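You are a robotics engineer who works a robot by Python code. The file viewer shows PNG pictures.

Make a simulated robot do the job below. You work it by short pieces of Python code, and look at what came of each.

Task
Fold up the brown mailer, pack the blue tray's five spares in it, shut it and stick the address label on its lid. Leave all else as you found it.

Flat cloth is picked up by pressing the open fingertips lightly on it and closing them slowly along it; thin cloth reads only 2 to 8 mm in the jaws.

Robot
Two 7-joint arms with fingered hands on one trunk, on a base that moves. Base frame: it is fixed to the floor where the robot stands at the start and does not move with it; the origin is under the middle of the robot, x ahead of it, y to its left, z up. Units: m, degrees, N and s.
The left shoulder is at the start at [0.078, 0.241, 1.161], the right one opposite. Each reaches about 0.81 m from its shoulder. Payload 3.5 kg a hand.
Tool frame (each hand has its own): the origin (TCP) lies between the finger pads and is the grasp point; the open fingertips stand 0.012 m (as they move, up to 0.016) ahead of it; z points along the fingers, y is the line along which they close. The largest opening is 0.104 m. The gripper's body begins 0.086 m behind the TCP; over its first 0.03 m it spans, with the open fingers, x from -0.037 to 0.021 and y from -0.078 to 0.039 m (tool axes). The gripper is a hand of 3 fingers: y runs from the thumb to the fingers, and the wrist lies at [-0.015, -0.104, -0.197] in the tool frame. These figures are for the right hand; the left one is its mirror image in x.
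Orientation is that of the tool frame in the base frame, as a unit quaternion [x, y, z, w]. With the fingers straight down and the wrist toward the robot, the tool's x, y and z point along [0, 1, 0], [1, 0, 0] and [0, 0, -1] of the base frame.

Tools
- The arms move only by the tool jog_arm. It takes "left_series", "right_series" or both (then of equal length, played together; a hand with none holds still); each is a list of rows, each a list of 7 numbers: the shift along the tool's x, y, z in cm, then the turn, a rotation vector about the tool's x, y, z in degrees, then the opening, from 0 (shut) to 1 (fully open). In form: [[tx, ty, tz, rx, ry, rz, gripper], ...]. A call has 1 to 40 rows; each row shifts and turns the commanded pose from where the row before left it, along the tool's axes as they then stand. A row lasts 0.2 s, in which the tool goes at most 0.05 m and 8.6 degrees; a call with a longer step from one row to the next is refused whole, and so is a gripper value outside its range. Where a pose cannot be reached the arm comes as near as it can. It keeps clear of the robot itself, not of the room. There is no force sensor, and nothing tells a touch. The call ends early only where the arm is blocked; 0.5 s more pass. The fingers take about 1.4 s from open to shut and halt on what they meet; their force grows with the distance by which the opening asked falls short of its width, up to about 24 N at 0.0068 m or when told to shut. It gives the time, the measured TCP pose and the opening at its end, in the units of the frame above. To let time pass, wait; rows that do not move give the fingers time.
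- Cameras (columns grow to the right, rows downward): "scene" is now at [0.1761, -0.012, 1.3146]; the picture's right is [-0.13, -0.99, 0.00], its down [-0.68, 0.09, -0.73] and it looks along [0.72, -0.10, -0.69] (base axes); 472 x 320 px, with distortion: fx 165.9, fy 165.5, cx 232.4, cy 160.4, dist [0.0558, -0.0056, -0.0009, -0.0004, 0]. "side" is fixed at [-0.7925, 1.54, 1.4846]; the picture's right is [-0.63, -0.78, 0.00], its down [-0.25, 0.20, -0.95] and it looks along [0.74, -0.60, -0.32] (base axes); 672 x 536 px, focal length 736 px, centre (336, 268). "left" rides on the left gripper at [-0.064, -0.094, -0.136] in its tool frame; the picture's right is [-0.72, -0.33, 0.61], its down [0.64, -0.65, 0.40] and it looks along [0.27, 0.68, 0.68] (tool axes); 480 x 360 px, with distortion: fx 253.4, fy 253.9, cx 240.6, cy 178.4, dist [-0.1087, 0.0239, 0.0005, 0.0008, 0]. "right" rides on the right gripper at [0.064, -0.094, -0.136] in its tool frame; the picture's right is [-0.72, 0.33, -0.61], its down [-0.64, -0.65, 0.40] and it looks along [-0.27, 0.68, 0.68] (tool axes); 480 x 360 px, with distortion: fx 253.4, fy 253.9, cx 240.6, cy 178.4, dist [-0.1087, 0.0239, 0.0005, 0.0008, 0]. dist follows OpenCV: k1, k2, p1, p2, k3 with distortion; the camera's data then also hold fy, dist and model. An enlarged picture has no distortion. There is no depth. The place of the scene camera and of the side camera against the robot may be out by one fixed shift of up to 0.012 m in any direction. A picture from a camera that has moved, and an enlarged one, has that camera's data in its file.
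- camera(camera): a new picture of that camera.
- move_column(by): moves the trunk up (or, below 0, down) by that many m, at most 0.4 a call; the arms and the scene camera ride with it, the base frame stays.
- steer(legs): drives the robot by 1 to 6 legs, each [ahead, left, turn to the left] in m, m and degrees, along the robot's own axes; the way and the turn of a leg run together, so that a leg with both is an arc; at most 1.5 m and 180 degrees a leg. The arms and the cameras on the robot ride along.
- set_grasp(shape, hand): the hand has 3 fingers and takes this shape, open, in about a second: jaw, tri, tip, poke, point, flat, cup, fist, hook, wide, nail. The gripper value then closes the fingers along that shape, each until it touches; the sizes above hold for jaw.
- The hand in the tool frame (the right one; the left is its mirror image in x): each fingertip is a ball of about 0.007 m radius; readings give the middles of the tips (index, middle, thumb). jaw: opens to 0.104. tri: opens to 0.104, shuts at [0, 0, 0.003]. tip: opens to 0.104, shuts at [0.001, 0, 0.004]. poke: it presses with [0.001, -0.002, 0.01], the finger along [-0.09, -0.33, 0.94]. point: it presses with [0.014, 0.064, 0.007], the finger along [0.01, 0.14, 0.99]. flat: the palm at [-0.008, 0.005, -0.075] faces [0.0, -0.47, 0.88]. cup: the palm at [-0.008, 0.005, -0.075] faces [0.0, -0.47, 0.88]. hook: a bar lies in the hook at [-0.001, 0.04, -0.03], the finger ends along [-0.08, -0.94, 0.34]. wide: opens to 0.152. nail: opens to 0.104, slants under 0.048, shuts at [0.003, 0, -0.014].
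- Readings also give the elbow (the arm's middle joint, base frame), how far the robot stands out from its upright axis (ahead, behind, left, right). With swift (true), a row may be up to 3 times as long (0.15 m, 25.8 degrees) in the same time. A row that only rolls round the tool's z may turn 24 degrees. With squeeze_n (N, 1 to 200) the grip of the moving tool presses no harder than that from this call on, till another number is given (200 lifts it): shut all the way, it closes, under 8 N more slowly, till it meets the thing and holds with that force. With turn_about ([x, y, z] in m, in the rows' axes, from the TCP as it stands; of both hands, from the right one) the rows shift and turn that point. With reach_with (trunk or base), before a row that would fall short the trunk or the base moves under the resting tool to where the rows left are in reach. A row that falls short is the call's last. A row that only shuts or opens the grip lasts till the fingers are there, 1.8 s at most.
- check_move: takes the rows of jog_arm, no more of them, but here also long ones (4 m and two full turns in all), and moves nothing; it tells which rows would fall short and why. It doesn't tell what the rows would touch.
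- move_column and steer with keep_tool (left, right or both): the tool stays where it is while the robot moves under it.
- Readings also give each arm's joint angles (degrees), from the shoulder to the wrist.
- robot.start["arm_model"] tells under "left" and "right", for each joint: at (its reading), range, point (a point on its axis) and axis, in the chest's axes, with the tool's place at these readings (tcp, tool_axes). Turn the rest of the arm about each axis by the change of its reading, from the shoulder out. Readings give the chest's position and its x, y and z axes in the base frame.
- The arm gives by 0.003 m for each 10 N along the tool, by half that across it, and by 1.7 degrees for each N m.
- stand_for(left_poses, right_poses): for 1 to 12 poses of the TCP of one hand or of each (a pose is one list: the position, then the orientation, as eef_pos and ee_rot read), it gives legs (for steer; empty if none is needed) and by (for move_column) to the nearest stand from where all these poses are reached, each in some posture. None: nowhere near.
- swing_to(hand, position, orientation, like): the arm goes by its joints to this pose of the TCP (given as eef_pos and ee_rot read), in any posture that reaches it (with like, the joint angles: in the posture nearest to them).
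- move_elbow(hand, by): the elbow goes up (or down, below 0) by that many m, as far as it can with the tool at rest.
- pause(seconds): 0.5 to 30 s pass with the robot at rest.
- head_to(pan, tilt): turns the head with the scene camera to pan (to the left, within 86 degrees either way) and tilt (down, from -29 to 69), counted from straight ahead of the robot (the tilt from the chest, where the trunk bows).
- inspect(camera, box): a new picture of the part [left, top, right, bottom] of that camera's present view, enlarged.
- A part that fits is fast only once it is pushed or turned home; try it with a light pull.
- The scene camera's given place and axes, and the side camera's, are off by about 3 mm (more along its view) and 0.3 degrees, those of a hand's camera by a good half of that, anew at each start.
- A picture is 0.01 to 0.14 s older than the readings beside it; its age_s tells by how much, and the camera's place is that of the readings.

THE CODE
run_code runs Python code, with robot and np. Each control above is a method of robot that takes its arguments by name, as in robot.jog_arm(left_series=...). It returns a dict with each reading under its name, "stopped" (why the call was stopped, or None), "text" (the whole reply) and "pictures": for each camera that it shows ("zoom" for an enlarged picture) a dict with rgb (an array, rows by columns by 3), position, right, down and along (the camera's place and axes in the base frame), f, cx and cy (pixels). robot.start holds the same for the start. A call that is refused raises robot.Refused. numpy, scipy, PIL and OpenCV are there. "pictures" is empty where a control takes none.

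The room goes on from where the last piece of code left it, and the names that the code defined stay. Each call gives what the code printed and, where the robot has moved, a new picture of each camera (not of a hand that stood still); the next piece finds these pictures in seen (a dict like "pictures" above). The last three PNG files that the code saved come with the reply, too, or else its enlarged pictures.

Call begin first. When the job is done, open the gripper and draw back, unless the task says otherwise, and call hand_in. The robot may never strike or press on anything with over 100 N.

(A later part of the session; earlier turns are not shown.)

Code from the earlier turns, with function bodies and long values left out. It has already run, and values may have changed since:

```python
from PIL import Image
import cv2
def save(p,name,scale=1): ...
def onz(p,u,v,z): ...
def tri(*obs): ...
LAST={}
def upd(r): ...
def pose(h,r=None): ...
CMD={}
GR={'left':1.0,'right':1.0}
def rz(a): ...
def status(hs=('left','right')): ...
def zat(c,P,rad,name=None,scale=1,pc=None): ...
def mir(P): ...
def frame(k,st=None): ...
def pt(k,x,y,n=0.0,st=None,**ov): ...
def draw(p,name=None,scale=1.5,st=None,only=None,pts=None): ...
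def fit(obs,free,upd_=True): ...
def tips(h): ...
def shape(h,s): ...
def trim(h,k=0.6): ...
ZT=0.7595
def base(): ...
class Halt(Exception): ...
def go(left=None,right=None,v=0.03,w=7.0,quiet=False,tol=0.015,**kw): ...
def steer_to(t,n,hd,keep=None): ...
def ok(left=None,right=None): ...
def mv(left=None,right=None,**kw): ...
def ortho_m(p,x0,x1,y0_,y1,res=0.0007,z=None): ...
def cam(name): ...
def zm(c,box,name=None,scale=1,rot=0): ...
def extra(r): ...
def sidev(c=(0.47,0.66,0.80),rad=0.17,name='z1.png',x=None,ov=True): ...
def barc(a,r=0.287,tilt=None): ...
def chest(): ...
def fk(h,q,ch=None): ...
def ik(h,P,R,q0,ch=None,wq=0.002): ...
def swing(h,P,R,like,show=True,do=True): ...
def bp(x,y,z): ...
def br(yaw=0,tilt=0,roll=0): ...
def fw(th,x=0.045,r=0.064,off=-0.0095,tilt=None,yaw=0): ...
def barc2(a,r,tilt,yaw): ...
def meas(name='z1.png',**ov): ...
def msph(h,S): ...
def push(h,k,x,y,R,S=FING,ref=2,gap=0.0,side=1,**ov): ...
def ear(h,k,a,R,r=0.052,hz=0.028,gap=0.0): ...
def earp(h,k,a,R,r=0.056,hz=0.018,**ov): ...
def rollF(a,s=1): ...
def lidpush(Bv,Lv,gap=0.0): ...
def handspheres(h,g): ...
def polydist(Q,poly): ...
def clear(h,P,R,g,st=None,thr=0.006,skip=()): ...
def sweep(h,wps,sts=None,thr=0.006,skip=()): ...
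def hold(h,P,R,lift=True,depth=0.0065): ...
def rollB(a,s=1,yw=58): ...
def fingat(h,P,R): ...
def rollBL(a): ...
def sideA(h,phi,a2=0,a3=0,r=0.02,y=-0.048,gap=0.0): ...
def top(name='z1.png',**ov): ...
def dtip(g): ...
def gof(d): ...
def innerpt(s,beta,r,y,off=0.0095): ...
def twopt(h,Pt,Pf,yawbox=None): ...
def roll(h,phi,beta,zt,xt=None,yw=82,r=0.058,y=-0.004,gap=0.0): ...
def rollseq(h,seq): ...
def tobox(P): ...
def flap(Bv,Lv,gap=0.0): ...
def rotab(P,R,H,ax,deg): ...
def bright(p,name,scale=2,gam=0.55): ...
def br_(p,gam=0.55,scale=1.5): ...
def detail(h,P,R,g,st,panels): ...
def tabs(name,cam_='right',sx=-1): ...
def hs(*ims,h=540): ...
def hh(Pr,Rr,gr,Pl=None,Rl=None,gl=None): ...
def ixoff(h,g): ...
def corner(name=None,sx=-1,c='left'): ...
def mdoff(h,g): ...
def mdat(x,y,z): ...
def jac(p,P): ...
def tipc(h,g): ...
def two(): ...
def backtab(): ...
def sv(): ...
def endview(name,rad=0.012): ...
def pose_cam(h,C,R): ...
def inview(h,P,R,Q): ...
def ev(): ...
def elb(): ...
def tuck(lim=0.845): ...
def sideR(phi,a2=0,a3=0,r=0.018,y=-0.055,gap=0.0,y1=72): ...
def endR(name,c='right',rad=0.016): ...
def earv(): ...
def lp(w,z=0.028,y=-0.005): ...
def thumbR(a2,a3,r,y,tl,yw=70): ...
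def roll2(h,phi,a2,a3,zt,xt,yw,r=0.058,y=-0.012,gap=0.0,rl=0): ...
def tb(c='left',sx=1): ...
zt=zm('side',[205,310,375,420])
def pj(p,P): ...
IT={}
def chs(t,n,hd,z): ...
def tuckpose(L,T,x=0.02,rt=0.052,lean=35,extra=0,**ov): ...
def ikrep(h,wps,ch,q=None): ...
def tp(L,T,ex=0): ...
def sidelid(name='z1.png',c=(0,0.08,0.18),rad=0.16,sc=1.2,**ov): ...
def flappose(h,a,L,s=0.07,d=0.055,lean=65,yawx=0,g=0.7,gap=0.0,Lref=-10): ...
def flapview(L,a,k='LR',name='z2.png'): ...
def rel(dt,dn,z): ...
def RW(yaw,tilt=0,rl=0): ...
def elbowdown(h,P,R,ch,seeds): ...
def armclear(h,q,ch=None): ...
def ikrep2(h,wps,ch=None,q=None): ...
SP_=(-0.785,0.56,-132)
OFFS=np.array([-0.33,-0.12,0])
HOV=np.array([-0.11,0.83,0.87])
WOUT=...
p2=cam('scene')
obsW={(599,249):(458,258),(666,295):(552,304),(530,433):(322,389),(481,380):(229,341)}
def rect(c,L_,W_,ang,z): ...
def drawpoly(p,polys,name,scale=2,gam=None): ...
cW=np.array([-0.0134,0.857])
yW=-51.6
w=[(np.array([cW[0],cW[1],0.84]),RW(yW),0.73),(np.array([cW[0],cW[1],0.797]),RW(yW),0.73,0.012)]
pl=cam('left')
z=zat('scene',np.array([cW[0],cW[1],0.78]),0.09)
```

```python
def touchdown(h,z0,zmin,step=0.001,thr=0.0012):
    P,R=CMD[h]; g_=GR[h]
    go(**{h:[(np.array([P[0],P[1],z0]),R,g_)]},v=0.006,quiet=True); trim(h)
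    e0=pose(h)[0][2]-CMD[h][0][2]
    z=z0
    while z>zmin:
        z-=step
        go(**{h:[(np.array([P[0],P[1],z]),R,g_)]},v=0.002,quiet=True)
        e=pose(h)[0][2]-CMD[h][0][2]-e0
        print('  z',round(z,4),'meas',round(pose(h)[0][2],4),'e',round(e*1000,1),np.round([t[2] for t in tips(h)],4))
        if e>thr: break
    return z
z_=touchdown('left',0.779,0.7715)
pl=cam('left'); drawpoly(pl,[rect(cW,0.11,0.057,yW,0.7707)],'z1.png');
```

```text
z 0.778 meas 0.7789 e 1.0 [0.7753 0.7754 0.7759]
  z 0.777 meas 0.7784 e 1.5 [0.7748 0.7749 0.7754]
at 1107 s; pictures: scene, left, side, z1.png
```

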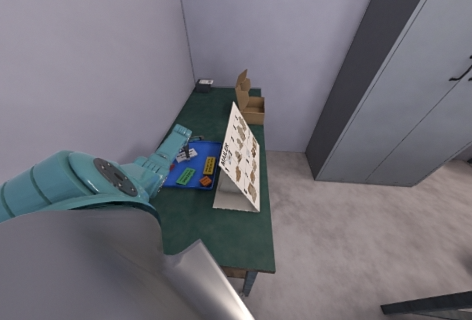

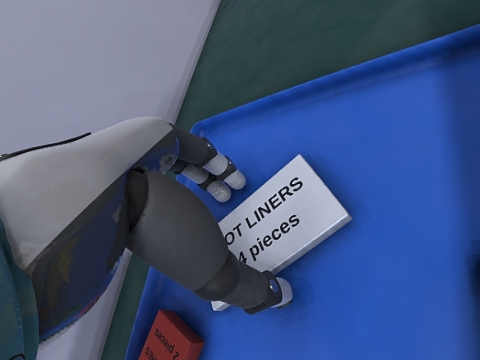

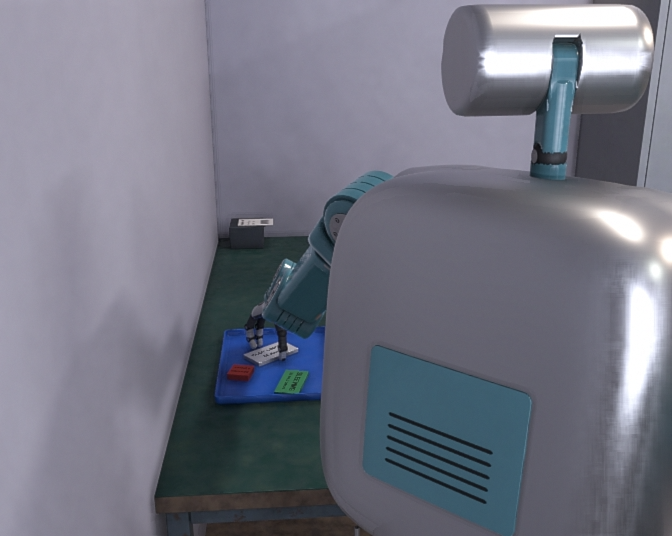

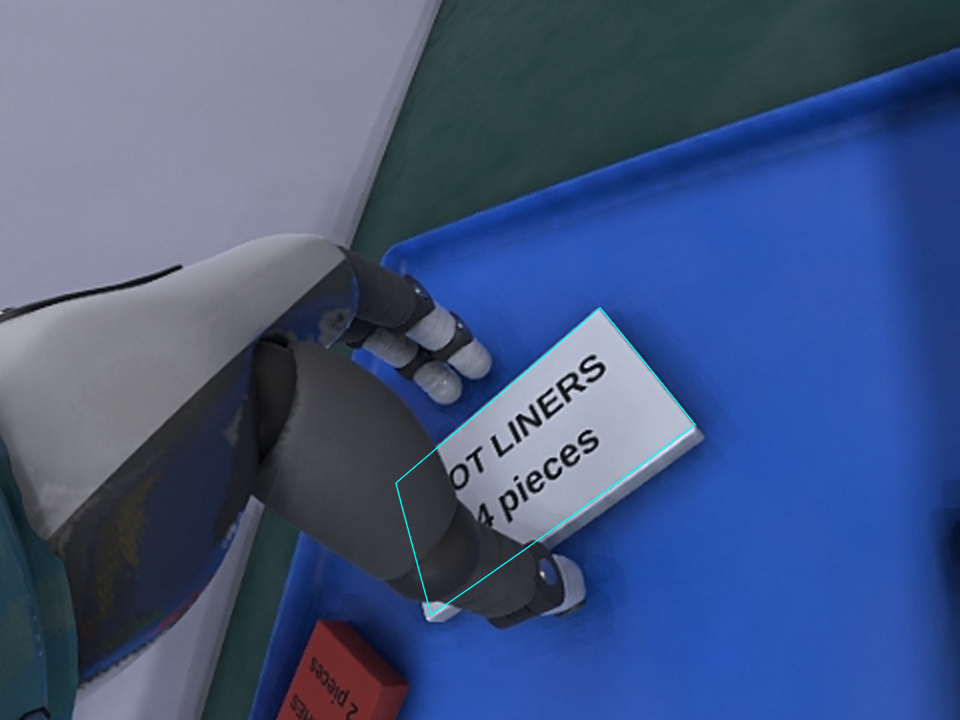

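```python
P,R=CMD['left']
for z in (0.7755,0.774,0.7725,0.771):
    go(left=[(np.array([P[0],P[1],z]),R,0.73)],v=0.002,quiet=True)
    e=pose('left')[0][2]-CMD['left'][0][2]
    print('  z',round(z,4),'meas',round(pose('left')[0][2],4),'e',round(e*1000,1),np.round([t[2] for t in tips('left')],4))
    if e>0.003: break
z=zat('scene',np.array([cW[0],cW[1],0.775]),0.07); drawpoly(z,[rect(cW,0.11,0.057,yW,0.7707)],'z2.png',1.5,0.7);
```

```text
z 0.7755 meas 0.7765 e 1.0 [0.7729 0.773  0.7735]
  z 0.774 meas 0.7767 e 2.7 [0.7731 0.7732 0.7737]
  z 0.7725 meas 0.7757 e 3.2 [0.7721 0.773  0.7726]
at 1109 s; pictures: scene, left, side, z2.png
```

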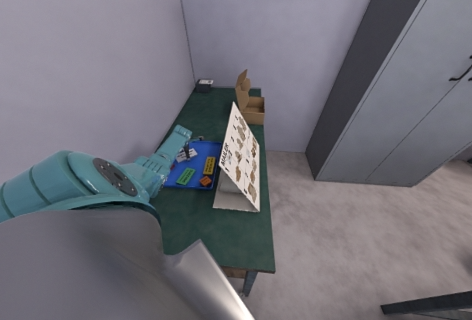

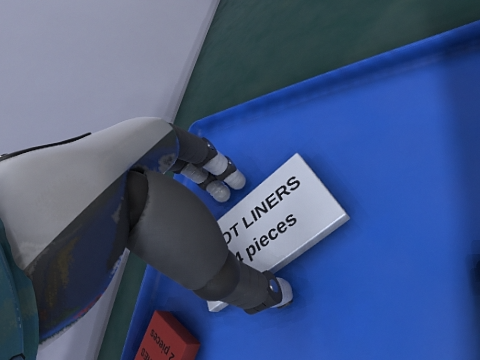

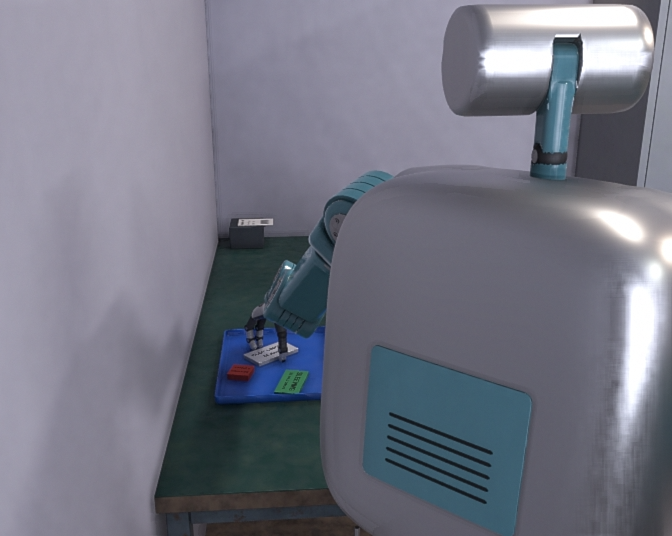

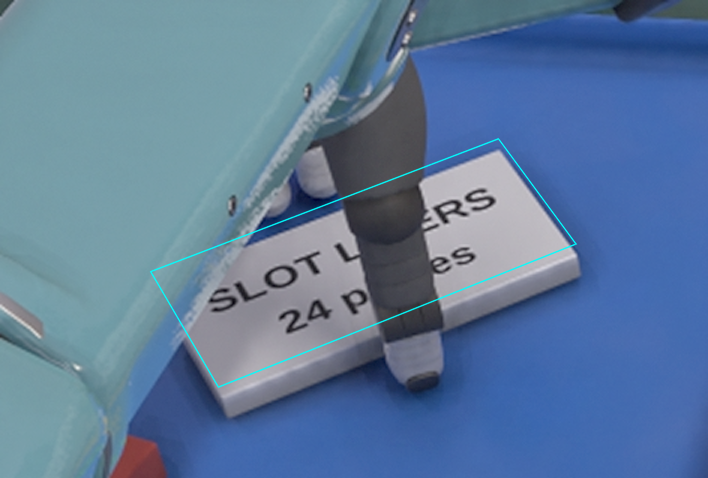

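```python
P,R=CMD['left']
P=np.array([P[0],P[1],0.7742])
go(left=[(P,R,0.73)],v=0.002,quiet=True)
go(left=[(P,R,0.62)],quiet=True,squeeze_n=10)
go(left=[(P,R,0.0)],quiet=True)
upd(robot.pause(seconds=0.8)); status(('left',)); print(np.round(tips('left'),4))
go(left=[(P+np.array([0,0,0.02]),R,0.0)],v=0.004)
pl=cam('left'); save(pl,'z1.png',2)
z=zat('scene',np.array([cW[0],cW[1],0.785]),0.07); drawpoly(z,[],'z2.png',1.5,0.7);
```

```text
left pos [-0.0138  0.859   0.7765] err mm [0.2 0.5 2.3] rot err [ 0.1 -0.2 -0.1] w 0.0524 elbow [-0.379  0.8    1.031] q [22.0, 41.3, 21.8, 47.9, 1.3, -56.3, 50.1]
[[ 0.0156  0.8756  0.7725]
 [ 0.0044  0.8879  0.772 ]
 [-0.0418  0.8367  0.7729]]
left pos [-0.0143  0.8589  0.7953] err mm [-0.2  0.5  1.1] rot err [-0.2  0.1 -0. ] w 0.0525 elbow [-0.385  0.806  1.032] q [20.3, 42.0, 23.3, 52.7, 3.0, -60.3, 49.1]
at 1114 s; pictures: scene, left, side, z1.png, z2.png
```

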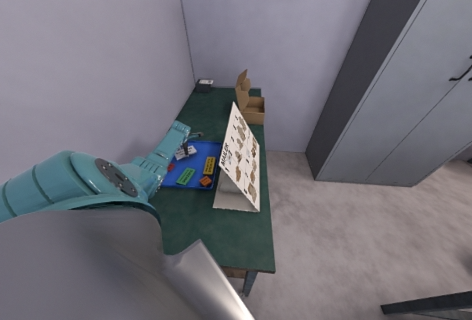

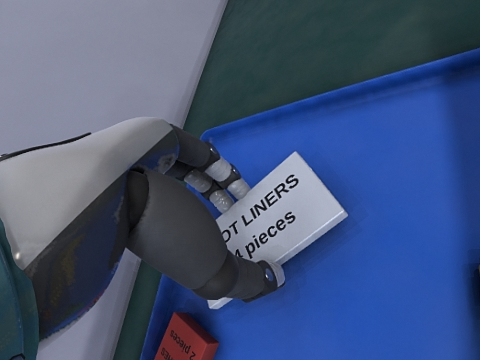

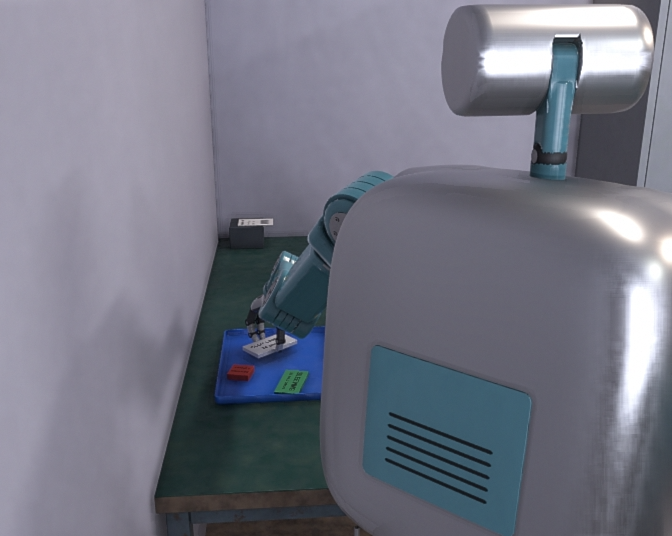

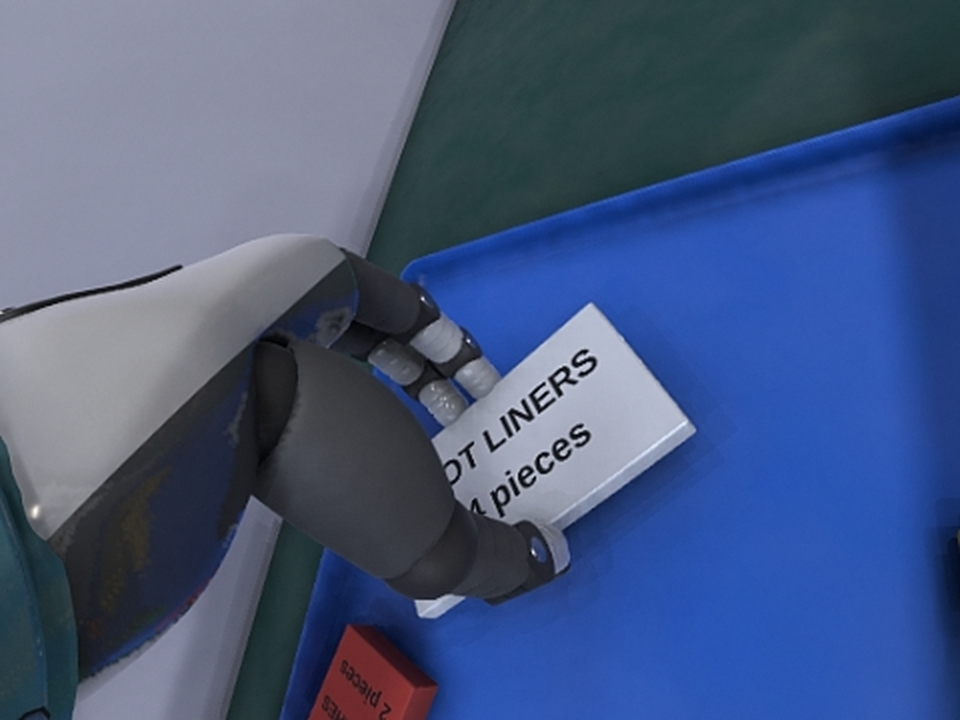

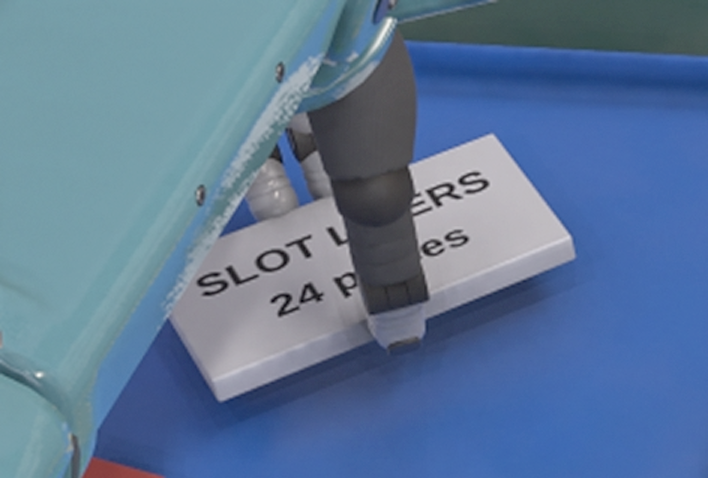

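```python
def gripview(rad=0.05): 
    P,R=pose('left'); return zat('left',P+R@np.array([0,0,0.008]),rad)['rgb']
a=gripview()
for i in range(2):
    upd(robot.pause(seconds=10)); print(LAST['left_width'])
b_=gripview()
save(np.hstack([a,b_]),'z1.png',1.4)
```

```text
0.0524
0.0521
at 1134 s; pictures: scene, side, z1.png
```

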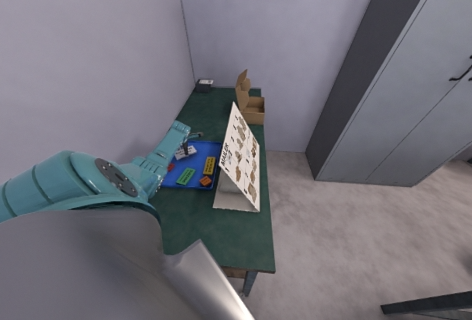

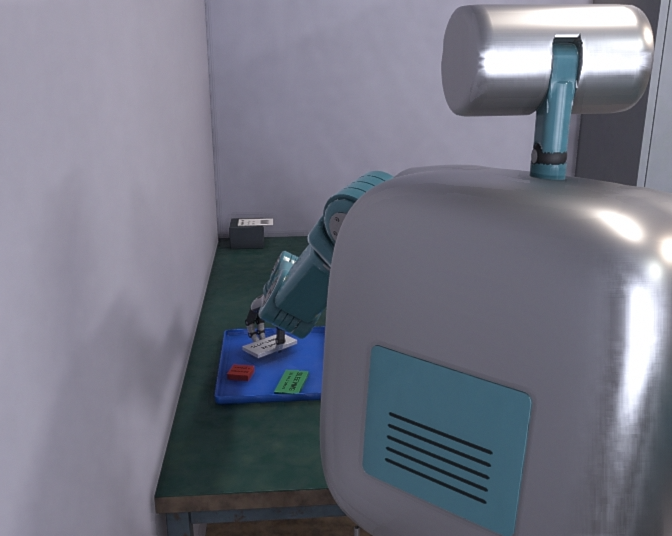

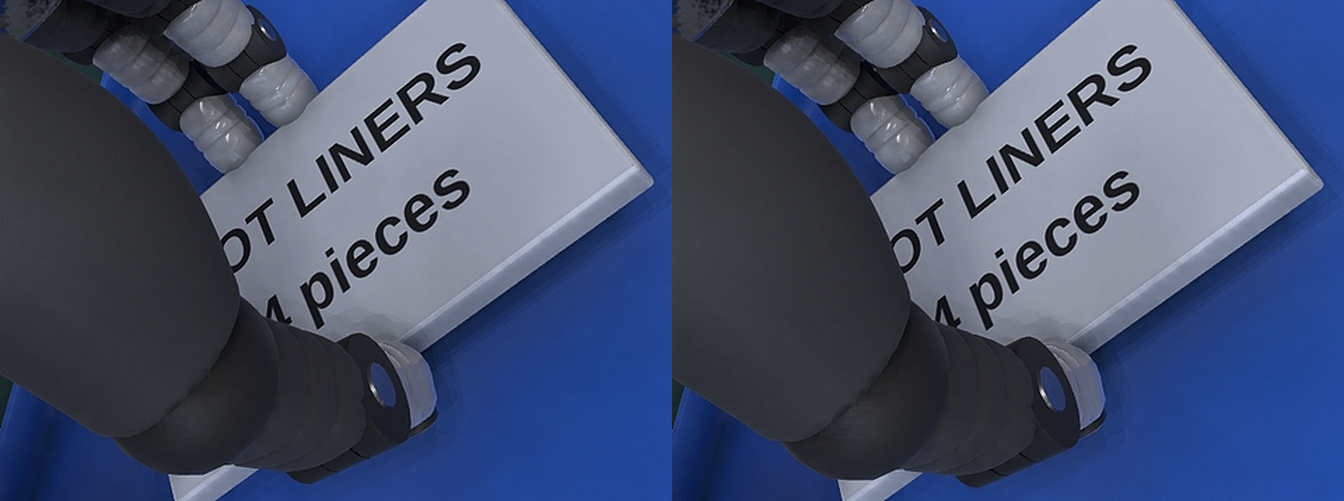

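```python
cG=np.array([-0.1607,0.8124]); yG=-13.3
P,R=CMD['left']
w=[(np.array([P[0],P[1],0.805]),R,0.0),(np.array([-0.09,0.835,0.805]),RW(-32),0.0),(np.array([cG[0]+0.004,cG[1]-0.001,0.80]),RW(yG),0.0),(np.array([cG[0]+0.004,cG[1]-0.001,0.790]),RW(yG),0.0,0.005)]
print(sweep('left',w,thr=0.06)); ikrep2('left',w); assert ok(left=w)
go(left=w,v=0.015,w=5); trim('left'); status(('left',))
pl=cam('left'); drawpoly(pl,[rect(cG,0.1005,0.05,yG,0.7717)],'z1.png');
z=zat('scene',np.array([cG[0],cG[1],0.78]),0.07); drawpoly(z,[],'z2.png',1.5,0.7);
```

```text
sweep left {'table': (19.0, 'ix0', 18), 'sign': (52.1, 'wrist', 17)}
{'table': (19.0, 'ix0', 18), 'sign': (52.1, 'wrist', 17)}
   [ 20  42  24  55   3 -63  49] 0.0001 elb [-0.384  0.809  1.031] wr [-0.106  0.805  1.002] sign,wall (np.float64(0.153), np.float64(0.166))
   [ 11  31  29  78 -10 -85  68] 0.0008 elb [-0.434  0.798  0.987] wr [-0.158  0.754  1.002] sign,wall (np.float64(0.103), np.float64(0.177))
   [   9   22   30   89  -20 -101   83] 0.0004 elb [-0.467  0.771  0.962] wr [-0.195  0.713  0.997] sign,wall (np.float64(0.064), np.float64(0.204))
   [  9  22  30  87 -20 -99  83] 0.0 elb [-0.468  0.77   0.961] wr [-0.195  0.713  0.987] sign,wall (np.float64(0.066), np.float64(0.205))
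left pos [-0.1585  0.8125  0.7925] err mm [-1.8  1.1  2.5] rot err [-0.2 -0.   0. ] w 0.0522 elbow [-0.47   0.776  0.964] q [8.3, 23.1, 28.8, 87.8, -18.2, -99.5, 84.7]
left pos [-0.1585  0.8125  0.7925] err mm [-0.7  0.5  1. ] rot err [-0.1 -0.   0. ] w 0.0522 elbow [-0.47   0.776  0.964] q [8.3, 23.1, 28.8, 87.8, -18.2, -99.5, 84.7]
at 1137 s; pictures: scene, left, side, z1.png, z2.png
```

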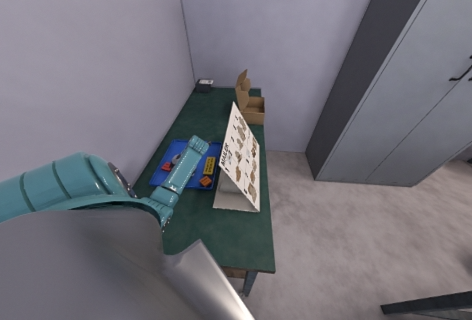

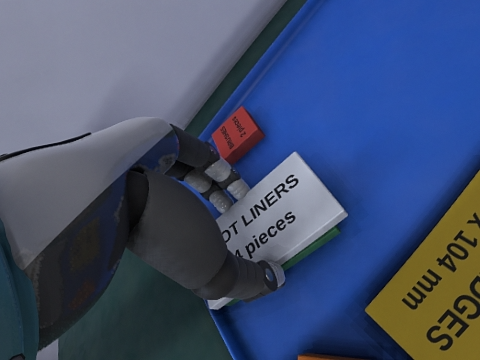

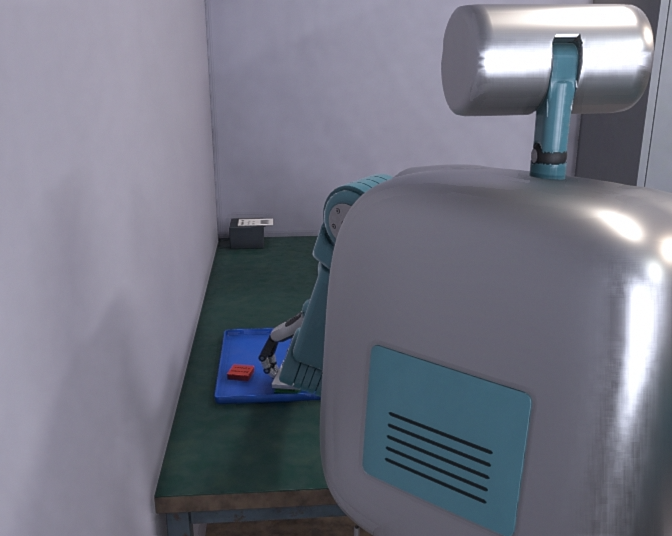

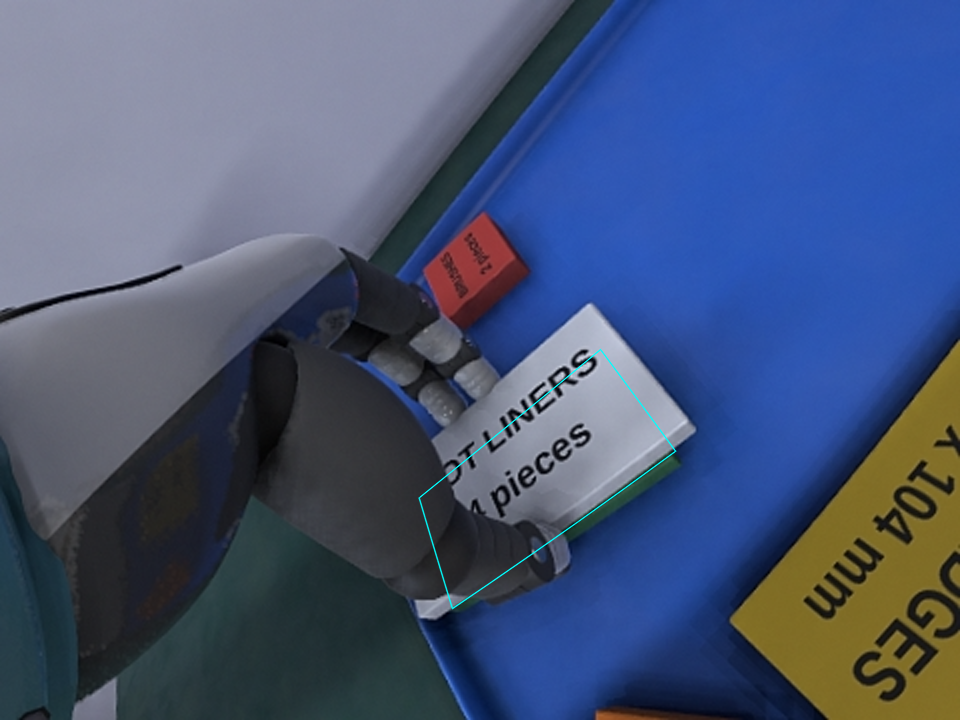

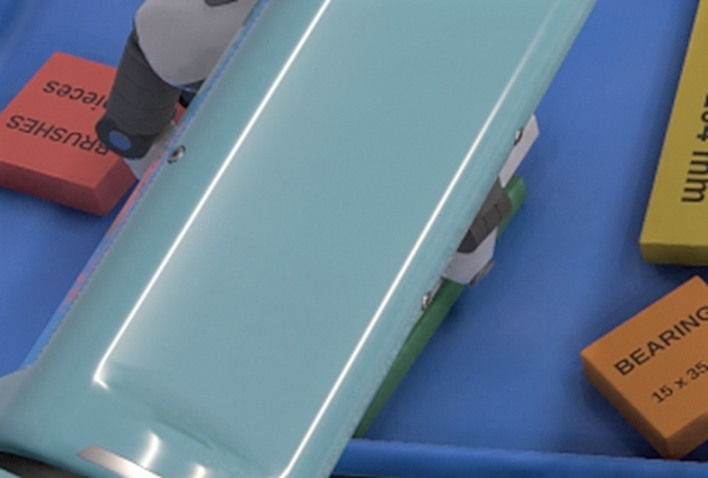

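```python
def zto(h,z,v=0.003,n=2):
    # move so that the MEASURED tcp height is z (free air)
    P,R=CMD[h]; e=pose(h)[0][2]-P[2]
    go(**{h:[(np.array([P[0],P[1],z-np.clip(e,-0.002,0.002)]),R,GR[h])]},v=v,quiet=True)
    return pose(h)[0][2]
print(zto('left',0.7842))
P,R=CMD['left']
go(left=[(P,R,0.66)],quiet=True); upd(robot.pause(seconds=1.2)); print(LAST['left_width'])
print(zto('left',0.7787))
P,R=CMD['left']
pl=cam('left'); a=gripview()
go(left=[(P,R,0.0)],quiet=True,squeeze_n=14); upd(robot.pause(seconds=0.8)); status(('left',)); print(np.round(tips('left'),4))
go(left=[(P+np.array([0,0,0.025]),R,0.0)],v=0.005)
save(np.hstack([a,gripview()]),'z1.png',1.4)
```

```text
0.7847
0.069
0.7786
left pos [-0.156   0.8128  0.7786] err mm [1.8 0.7 0.2] rot err [-0.1 -0.   0. ] w 0.052 elbow [-0.469  0.777  0.965] q [8.5, 22.6, 28.5, 85.2, -18.5, -97.1, 85.8]
[[-0.1428  0.8424  0.7742]
 [-0.1592  0.8477  0.775 ]
 [-0.1647  0.7787  0.776 ]]
left pos [-0.1581  0.8113  0.8039] err mm [-0.3 -0.8  0.5] rot err [-0.1 -0.1  0. ] w 0.052 elbow [-0.468  0.778  0.965] q [8.5, 23.3, 29.3, 89.7, -18.3, -101.3, 83.5]
at 1144 s; pictures: scene, left, side, z1.png
```

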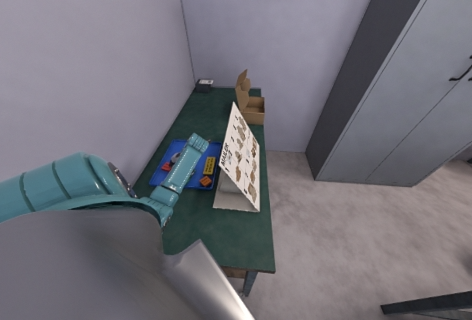

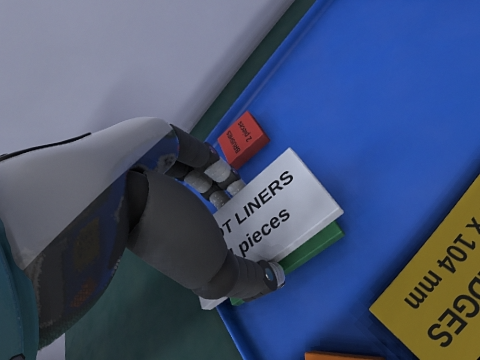

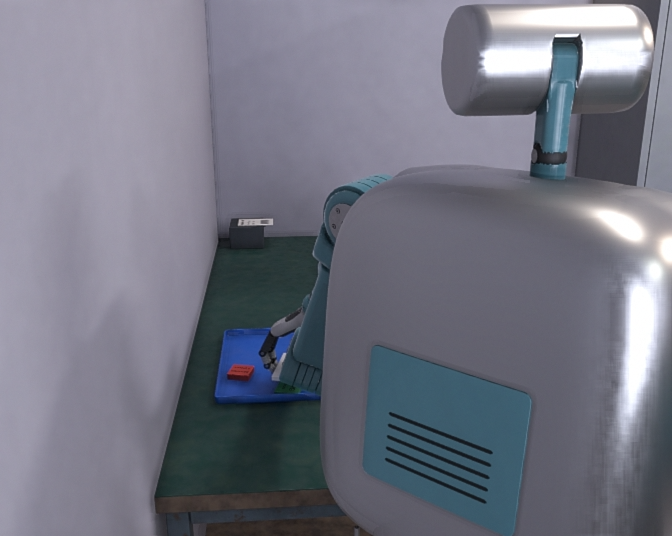

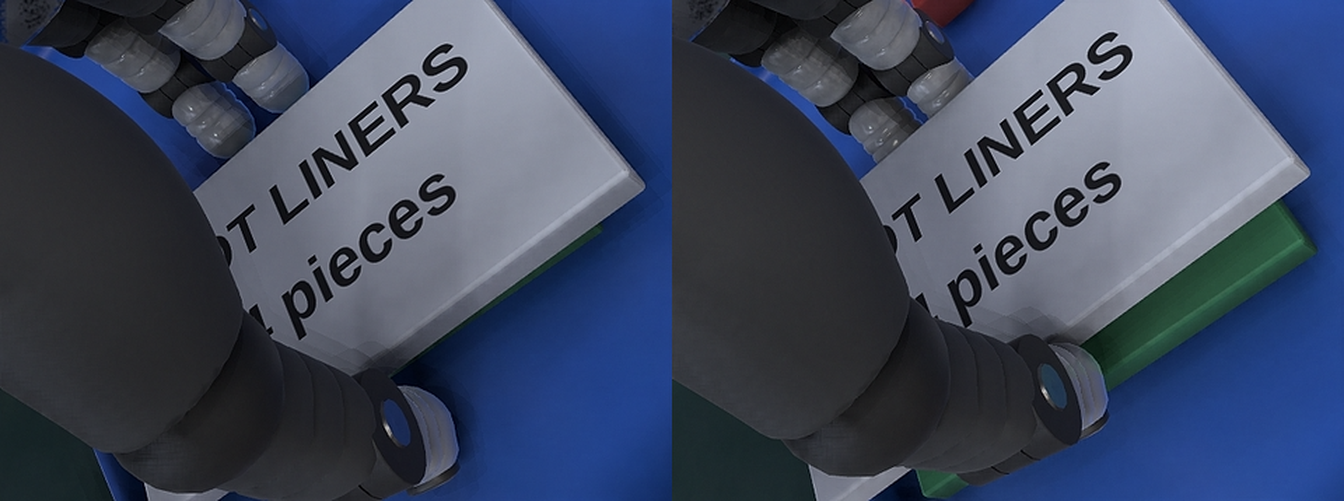

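```python
a=gripview(); upd(robot.pause(seconds=15)); print(LAST['left_width'])
save(np.hstack([a,gripview()]),'z1.png',1.4)
P,R=CMD['left']
w=[(np.array([-0.14,0.82,0.83]),RW(-30),0.0),(HOV,RW(-60),0.0)]
print(sweep('left',w,thr=0.06)); ikrep2('left',w); assert ok(left=w)
go(left=w,v=0.02,w=5)
```

```text
0.0509
sweep left {'table': (37.7, 'ix0', 0), 'sign': (55.2, 'wrist', 0)}
{'table': (37.7, 'ix0', 0), 'sign': (55.2, 'wrist', 0)}
   [  3  28  30  96 -10 -96  71] 0.0004 elb [-0.47   0.81   0.973] wr [-0.205  0.737  1.027] sign,wall (np.float64(0.084), np.float64(0.165))
   [ -5  36  37  99  10 -83  46] 0.0008 elb [-0.47   0.861  1.   ] wr [-0.208  0.791  1.067] sign,wall (np.float64(0.143), np.float64(0.114))
left pos [-0.1084  0.8303  0.8703] err mm [1.6 0.3 0.3] rot err [ 0.1 -0.   0.1] w 0.0509 elbow [-0.471  0.86   1.005] q [-5.2, 36.3, 36.7, 99.0, 10.5, -82.8, 46.0]
at 1162 s; pictures: scene, left, side, z1.png
```

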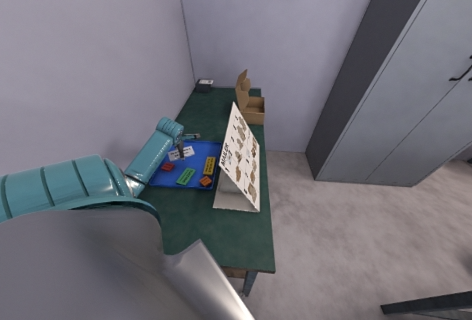

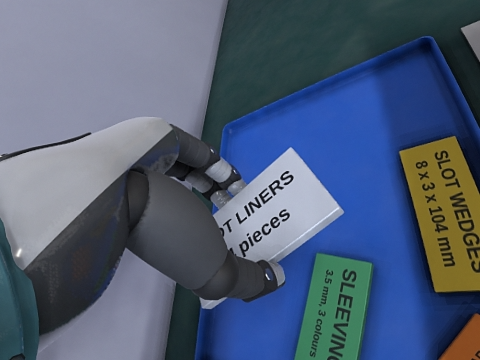

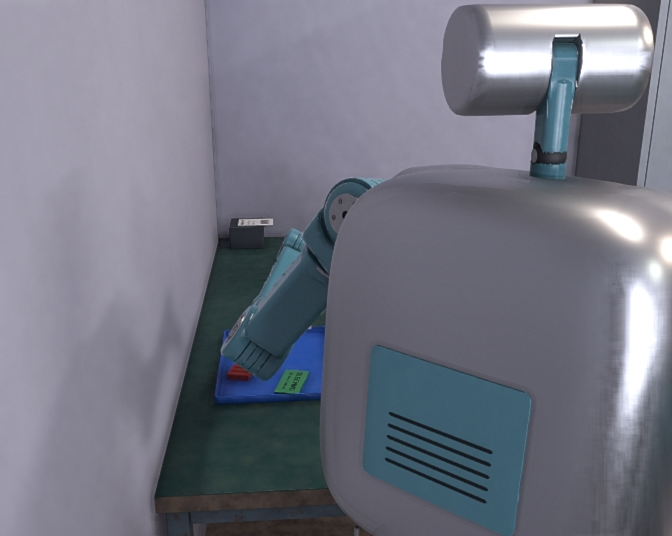

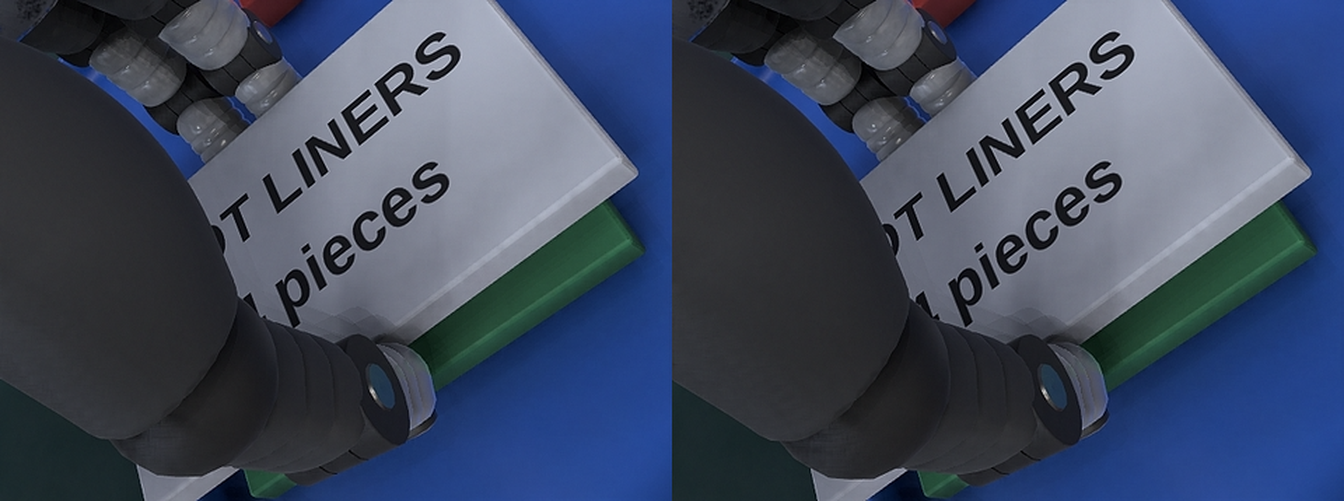

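```python
def relw(dt,dn,z,yaw=0,tilt=0):
    b=base(); return np.array([b[0],b[1],0])+rz(b[2])@np.array([dt,dn,z]), RW(b[2]+yaw,tilt)
def leave_tray():
    steer_to(SP_[0]+OFFS[0],SP_[1],SP_[2])
    steer_to(SP_[0]+OFFS[0],SP_[1]+OFFS[1],SP_[2])
    g_=GR['left']
    w=[(p,r,g_) for p,r,_ in WOUT[-2::-1]]
    w[-1]=relw(-0.15,0.41,0.915,-3)+(g_,)
    assert ok(left=w)
    go(left=w,v=0.025,w=5)
leave_tray()
wr=[relw(0.28,0.39,0.92,15,3)+(0.7,),relw(0.36,0.37,0.92,5,3)+(0.7,)]
ikrep2('right',wr); assert ok(right=wr)
go(right=wr,v=0.03); print(LAST['stands out'],LAST['left_width'])
```

```text
base [  -1.1133    0.5646 -131.7   ] None []
base [  -1.1128    0.4334 -131.8   ] None []
left pos [-0.7062  0.2697  0.9133] err mm [ 1.  -2.3 -1.7] rot err [-0.1  0.2  0. ] w 0.0509 elbow [-0.807  0.582  0.953] q [16.3, 17.2, -27.2, 131.4, 3.5, -99.0, 30.1]
   [ -1  27   7 136  33 -86   3] 0.0005 elb [-1.331  0.113  0.967] wr [-1.118  0.002  1.111] sign,wall (np.float64(0.922), np.float64(0.76))
   [ -9  28  23 135  38 -84   1] 0.0004 elb [-1.365  0.132  0.976] wr [-1.178 -0.025  1.111] sign,wall (np.float64(0.954), np.float64(0.76))
right pos [-1.0767 -0.0826  0.921 ] err mm [ 0.1 -0.5  1. ] rot err [-0.2  0.   0.4] w 0.0739 elbow [-1.372  0.127  0.979] q [-10.1, 29.6, 22.8, 134.7, 38.8, -82.4, 1.9]
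[0.481, 0.24, 0.385, 0.468] 0.0512
at 1173 s; pictures: scene, right, left, side
```

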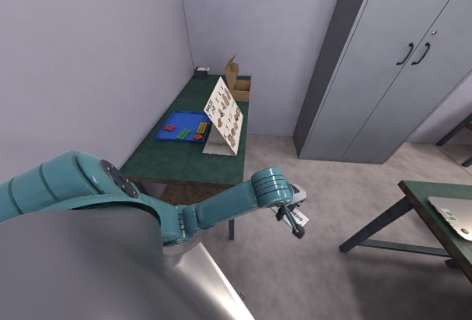

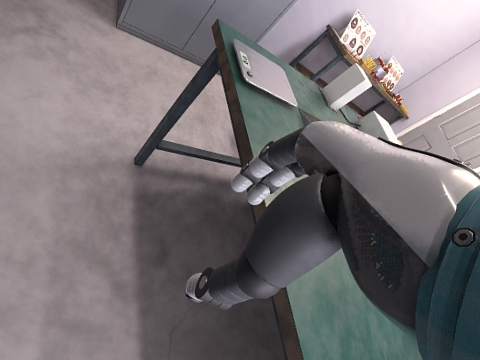

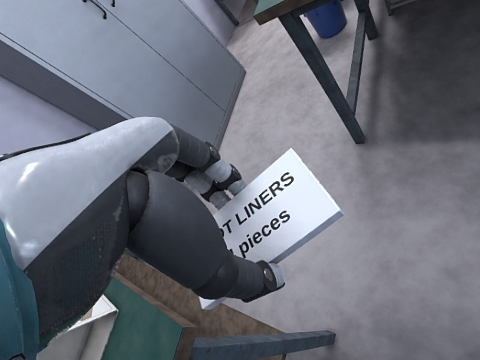

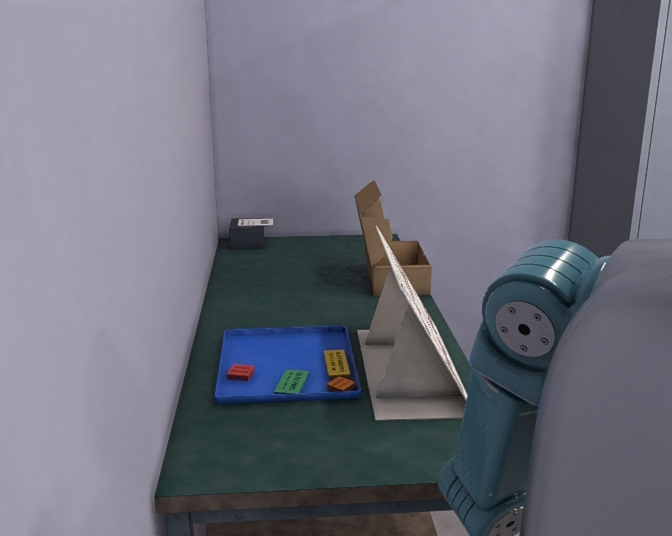

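```python
SB_=(0.38,0.035,0)
def to_box():
    steer_to(-1.113,0.40,-132)
    steer_to(-1.113,0.40,0)
    steer_to(-1.05,0.045,0)
    print('w',LAST['left_width'])
    steer_to(-0.35,0.04,0)
    steer_to(-0.1,0.03,0)
    steer_to(*SB_)
    print('w',LAST['left_width'])
    upd(robot.head_to(pan=-8,tilt=50))
to_box(); status()
zc=zat('scene',bp(0,0.0,0.1),0.19); draw(zc,'z3.png',2)
```

```text
base [  -1.112     0.4038 -131.7   ] None []
base [-1.1121  0.4039 -1.7   ] None []
base [-1.0483  0.0389 -0.1   ] None []
w 0.0505
base [-0.3603  0.0467  0.4   ] None []
base [-0.0967  0.0312  0.4   ] None []
base [ 0.3783  0.0292 -0.3   ] None []
w 0.0505
left pos [0.2342 0.4428 0.9131] err mm [ 1.8  0.4 -1.1] rot err [0. 0. 0.] w 0.0505 elbow [0.064 0.164 0.952] q [16.2, 17.3, -27.4, 131.6, 3.1, -98.9, 30.1]
right pos [0.7429 0.3994 0.9209] err mm [ 0.2  0.  -0.7] rot err [0. 0. 0.] w 0.0739 elbow [0.779 0.038 0.982] q [-10.1, 29.6, 22.8, 134.8, 38.8, -82.4, 1.8]
at 1194 s; pictures: scene, right, left, side, z3.png
```

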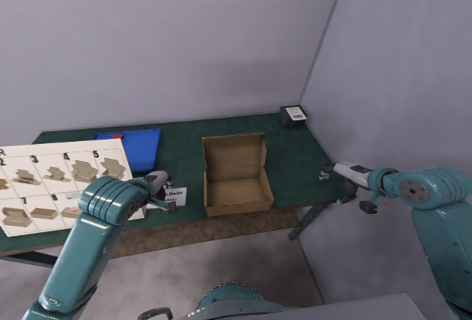

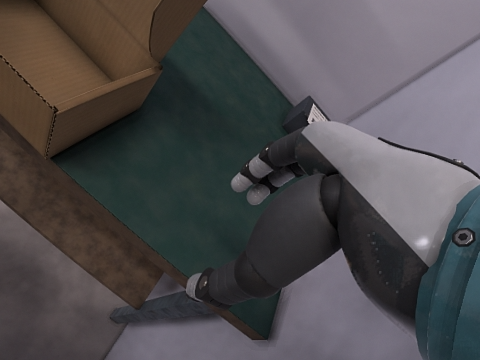

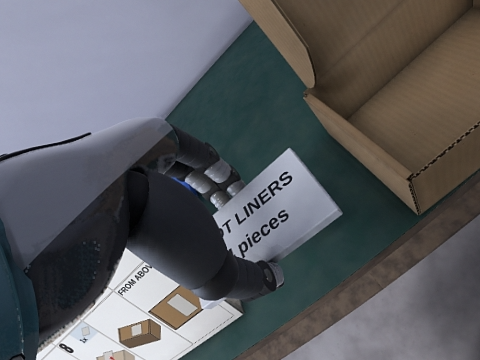

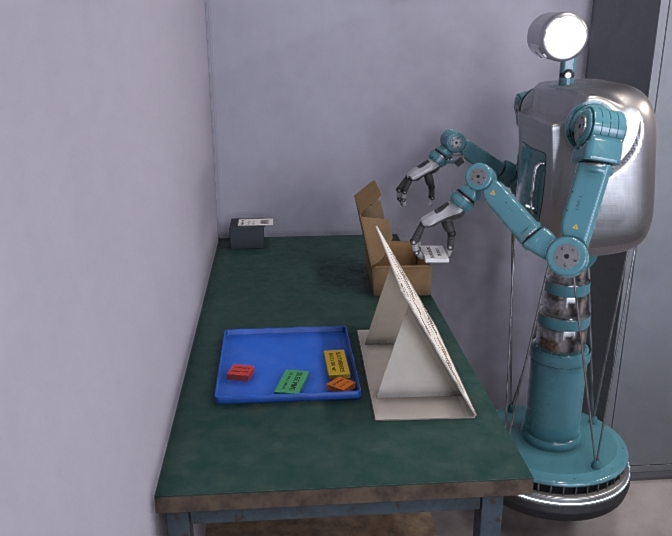

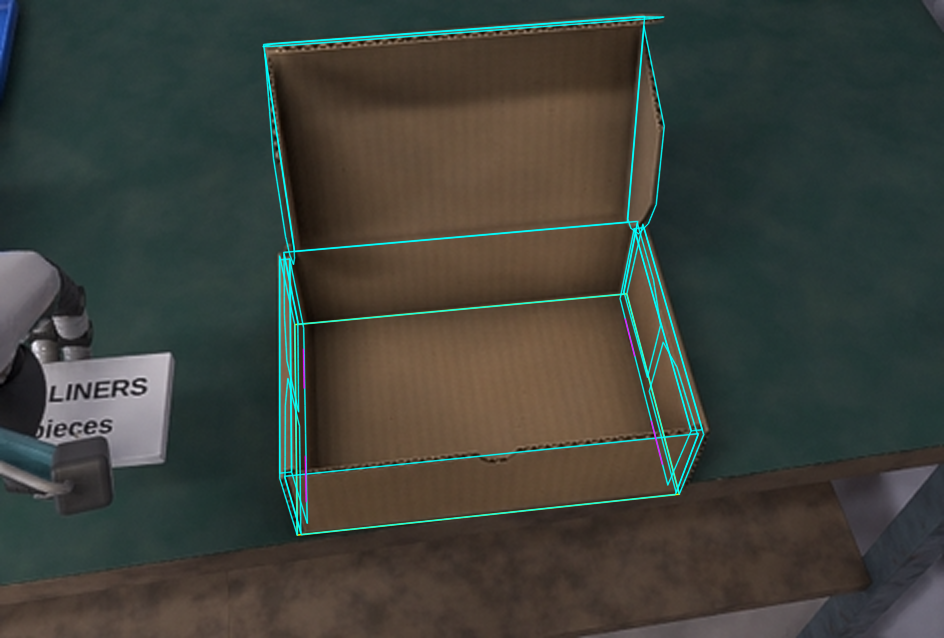

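```python
Rb=br(0,0,0)
for y in (-0.008,-0.004,0.0):
    for g_ in (0.5,0.64):
        print(y,g_,{k:(float(v[0]),v[1]) for k,v in clear('left',bp(-0.03,y,0.017),Rb,g_,thr=0.02).items()},{k:(float(v[0]),v[1]) for k,v in clear('left',bp(-0.03,y,0.11),Rb,g_,thr=0.02).items()})
w=[(bp(-0.12,-0.06,0.135),Rb,0.5),(bp(-0.03,-0.05,0.12),Rb,0.5),(bp(-0.03,-0.004,0.112),Rb,0.5),(bp(-0.03,-0.004,0.03),Rb,0.5)]
GRs=GR['left']; GR['left']=0.5
print(sweep('left',w,thr=0.015)); GR['left']=GRs
ikrep2('left',w)
```

```text
-0.008 0.5 {'base': (2.4, 'md0'), 'F': (12.0, 'th2'), 'table': (5.9, 'md0')} {}
-0.008 0.64 {'base': (2.3, 'md0'), 'F': (12.2, 'th2'), 'table': (5.8, 'md0')} {}
-0.004 0.5 {'base': (2.4, 'md0'), 'F': (16.0, 'th2'), 'B': (19.3, 'md2'), 'table': (5.9, 'md0')} {}
-0.004 0.64 {'base': (2.3, 'md0'), 'F': (16.2, 'th2'), 'B': (16.8, 'md2'), 'table': (5.8, 'md0')} {}
0.0 0.5 {'base': (2.4, 'md0'), 'F': (20.0, 'th2'), 'B': (15.3, 'md2'), 'table': (5.9, 'md0')} {}
0.0 0.64 {'base': (2.3, 'md0'), 'B': (12.8, 'md2'), 'table': (5.8, 'md0')} {}
sweep left {}
{}
   [ 20   4 -42 120 -12 -99  37] 0.0006 elb [0.142 0.18  0.947] wr [0.321 0.339 1.092] sign,wall (np.float64(0.273), np.float64(0.636))
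   [ 24  -8 -49 103 -19 -95  44] 0.0004 elb [0.206 0.195 0.96 ] wr [0.411 0.346 1.077] sign,wall (np.float64(0.291), np.float64(0.629))
   [ 30 -10 -46  93 -15 -89  43] 0.0002 elb [0.212 0.221 0.973] wr [0.412 0.392 1.069] sign,wall (np.float64(0.273), np.float64(0.583))
   [ 26  -8 -47  81 -17 -75  48] 0.0003 elb [0.205 0.206 0.964] wr [0.412 0.392 0.987] sign,wall (np.float64(0.263), np.float64(0.583))
at 1194 s; pictures: none, as the robot has not moved
```

```python
def place_in(x,y,zrel,gopen,yaw=0,pic=True):
    Rb=br(yaw,0,0)
    w=[(bp(min(-0.12,x-0.05),-0.06,0.135),br(0,0,0),0.0),(bp(x,-0.05,0.12),Rb,0.0),(bp(x,y,0.112),Rb,0.0)]
    w2=[(bp(x,y,zrel+0.012),Rb,0.0)]
    assert ok(left=w+w2)
    go(left=w,v=0.02,w=5,quiet=True); trim('left'); go(left=w2,v=0.012,quiet=True); trim('left')
    print('z',zto('left',ZT+zrel))
    P,R=CMD['left']
    a=cam('left')['rgb']
    go(left=[(P,R,gopen)],quiet=True); upd(robot.pause(seconds=1.3)); print('w',LAST['left_width'])
    go(left=[(P+np.array([0,0,0.025]),R,gopen)],v=0.006,quiet=True)
    w3=[(bp(x,y,0.112),Rb,gopen),(bp(x,-0.05,0.12),Rb,gopen),(bp(min(-0.12,x-0.05),-0.06,0.135),br(0,0,0),gopen),relw(-0.15,0.41,0.915,-3)+(gopen,)]
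    assert ok(left=w3)
    go(left=w3,v=0.025,w=5)
    zc=zat('scene',bp(0,0.0,0.05),0.14); draw(zc,'z3.png',1.6,only=['base'])
    save(a,'z1.png',1.5)
place_in(-0.03,-0.004,0.0158,0.64)
```

```text
z 0.7769
w 0.0677
left pos [0.2309 0.4404 0.9155] err mm [0.  0.4 0.5] rot err [-0.1 -0.1 -0.1] w 0.0678 elbow [-0.006  0.203  1.   ] q [27.7, 32.9, -41.9, 132.4, 13.9, -96.6, 49.7]
at 1208 s; pictures: scene, left, side, z3.png, z1.png
```

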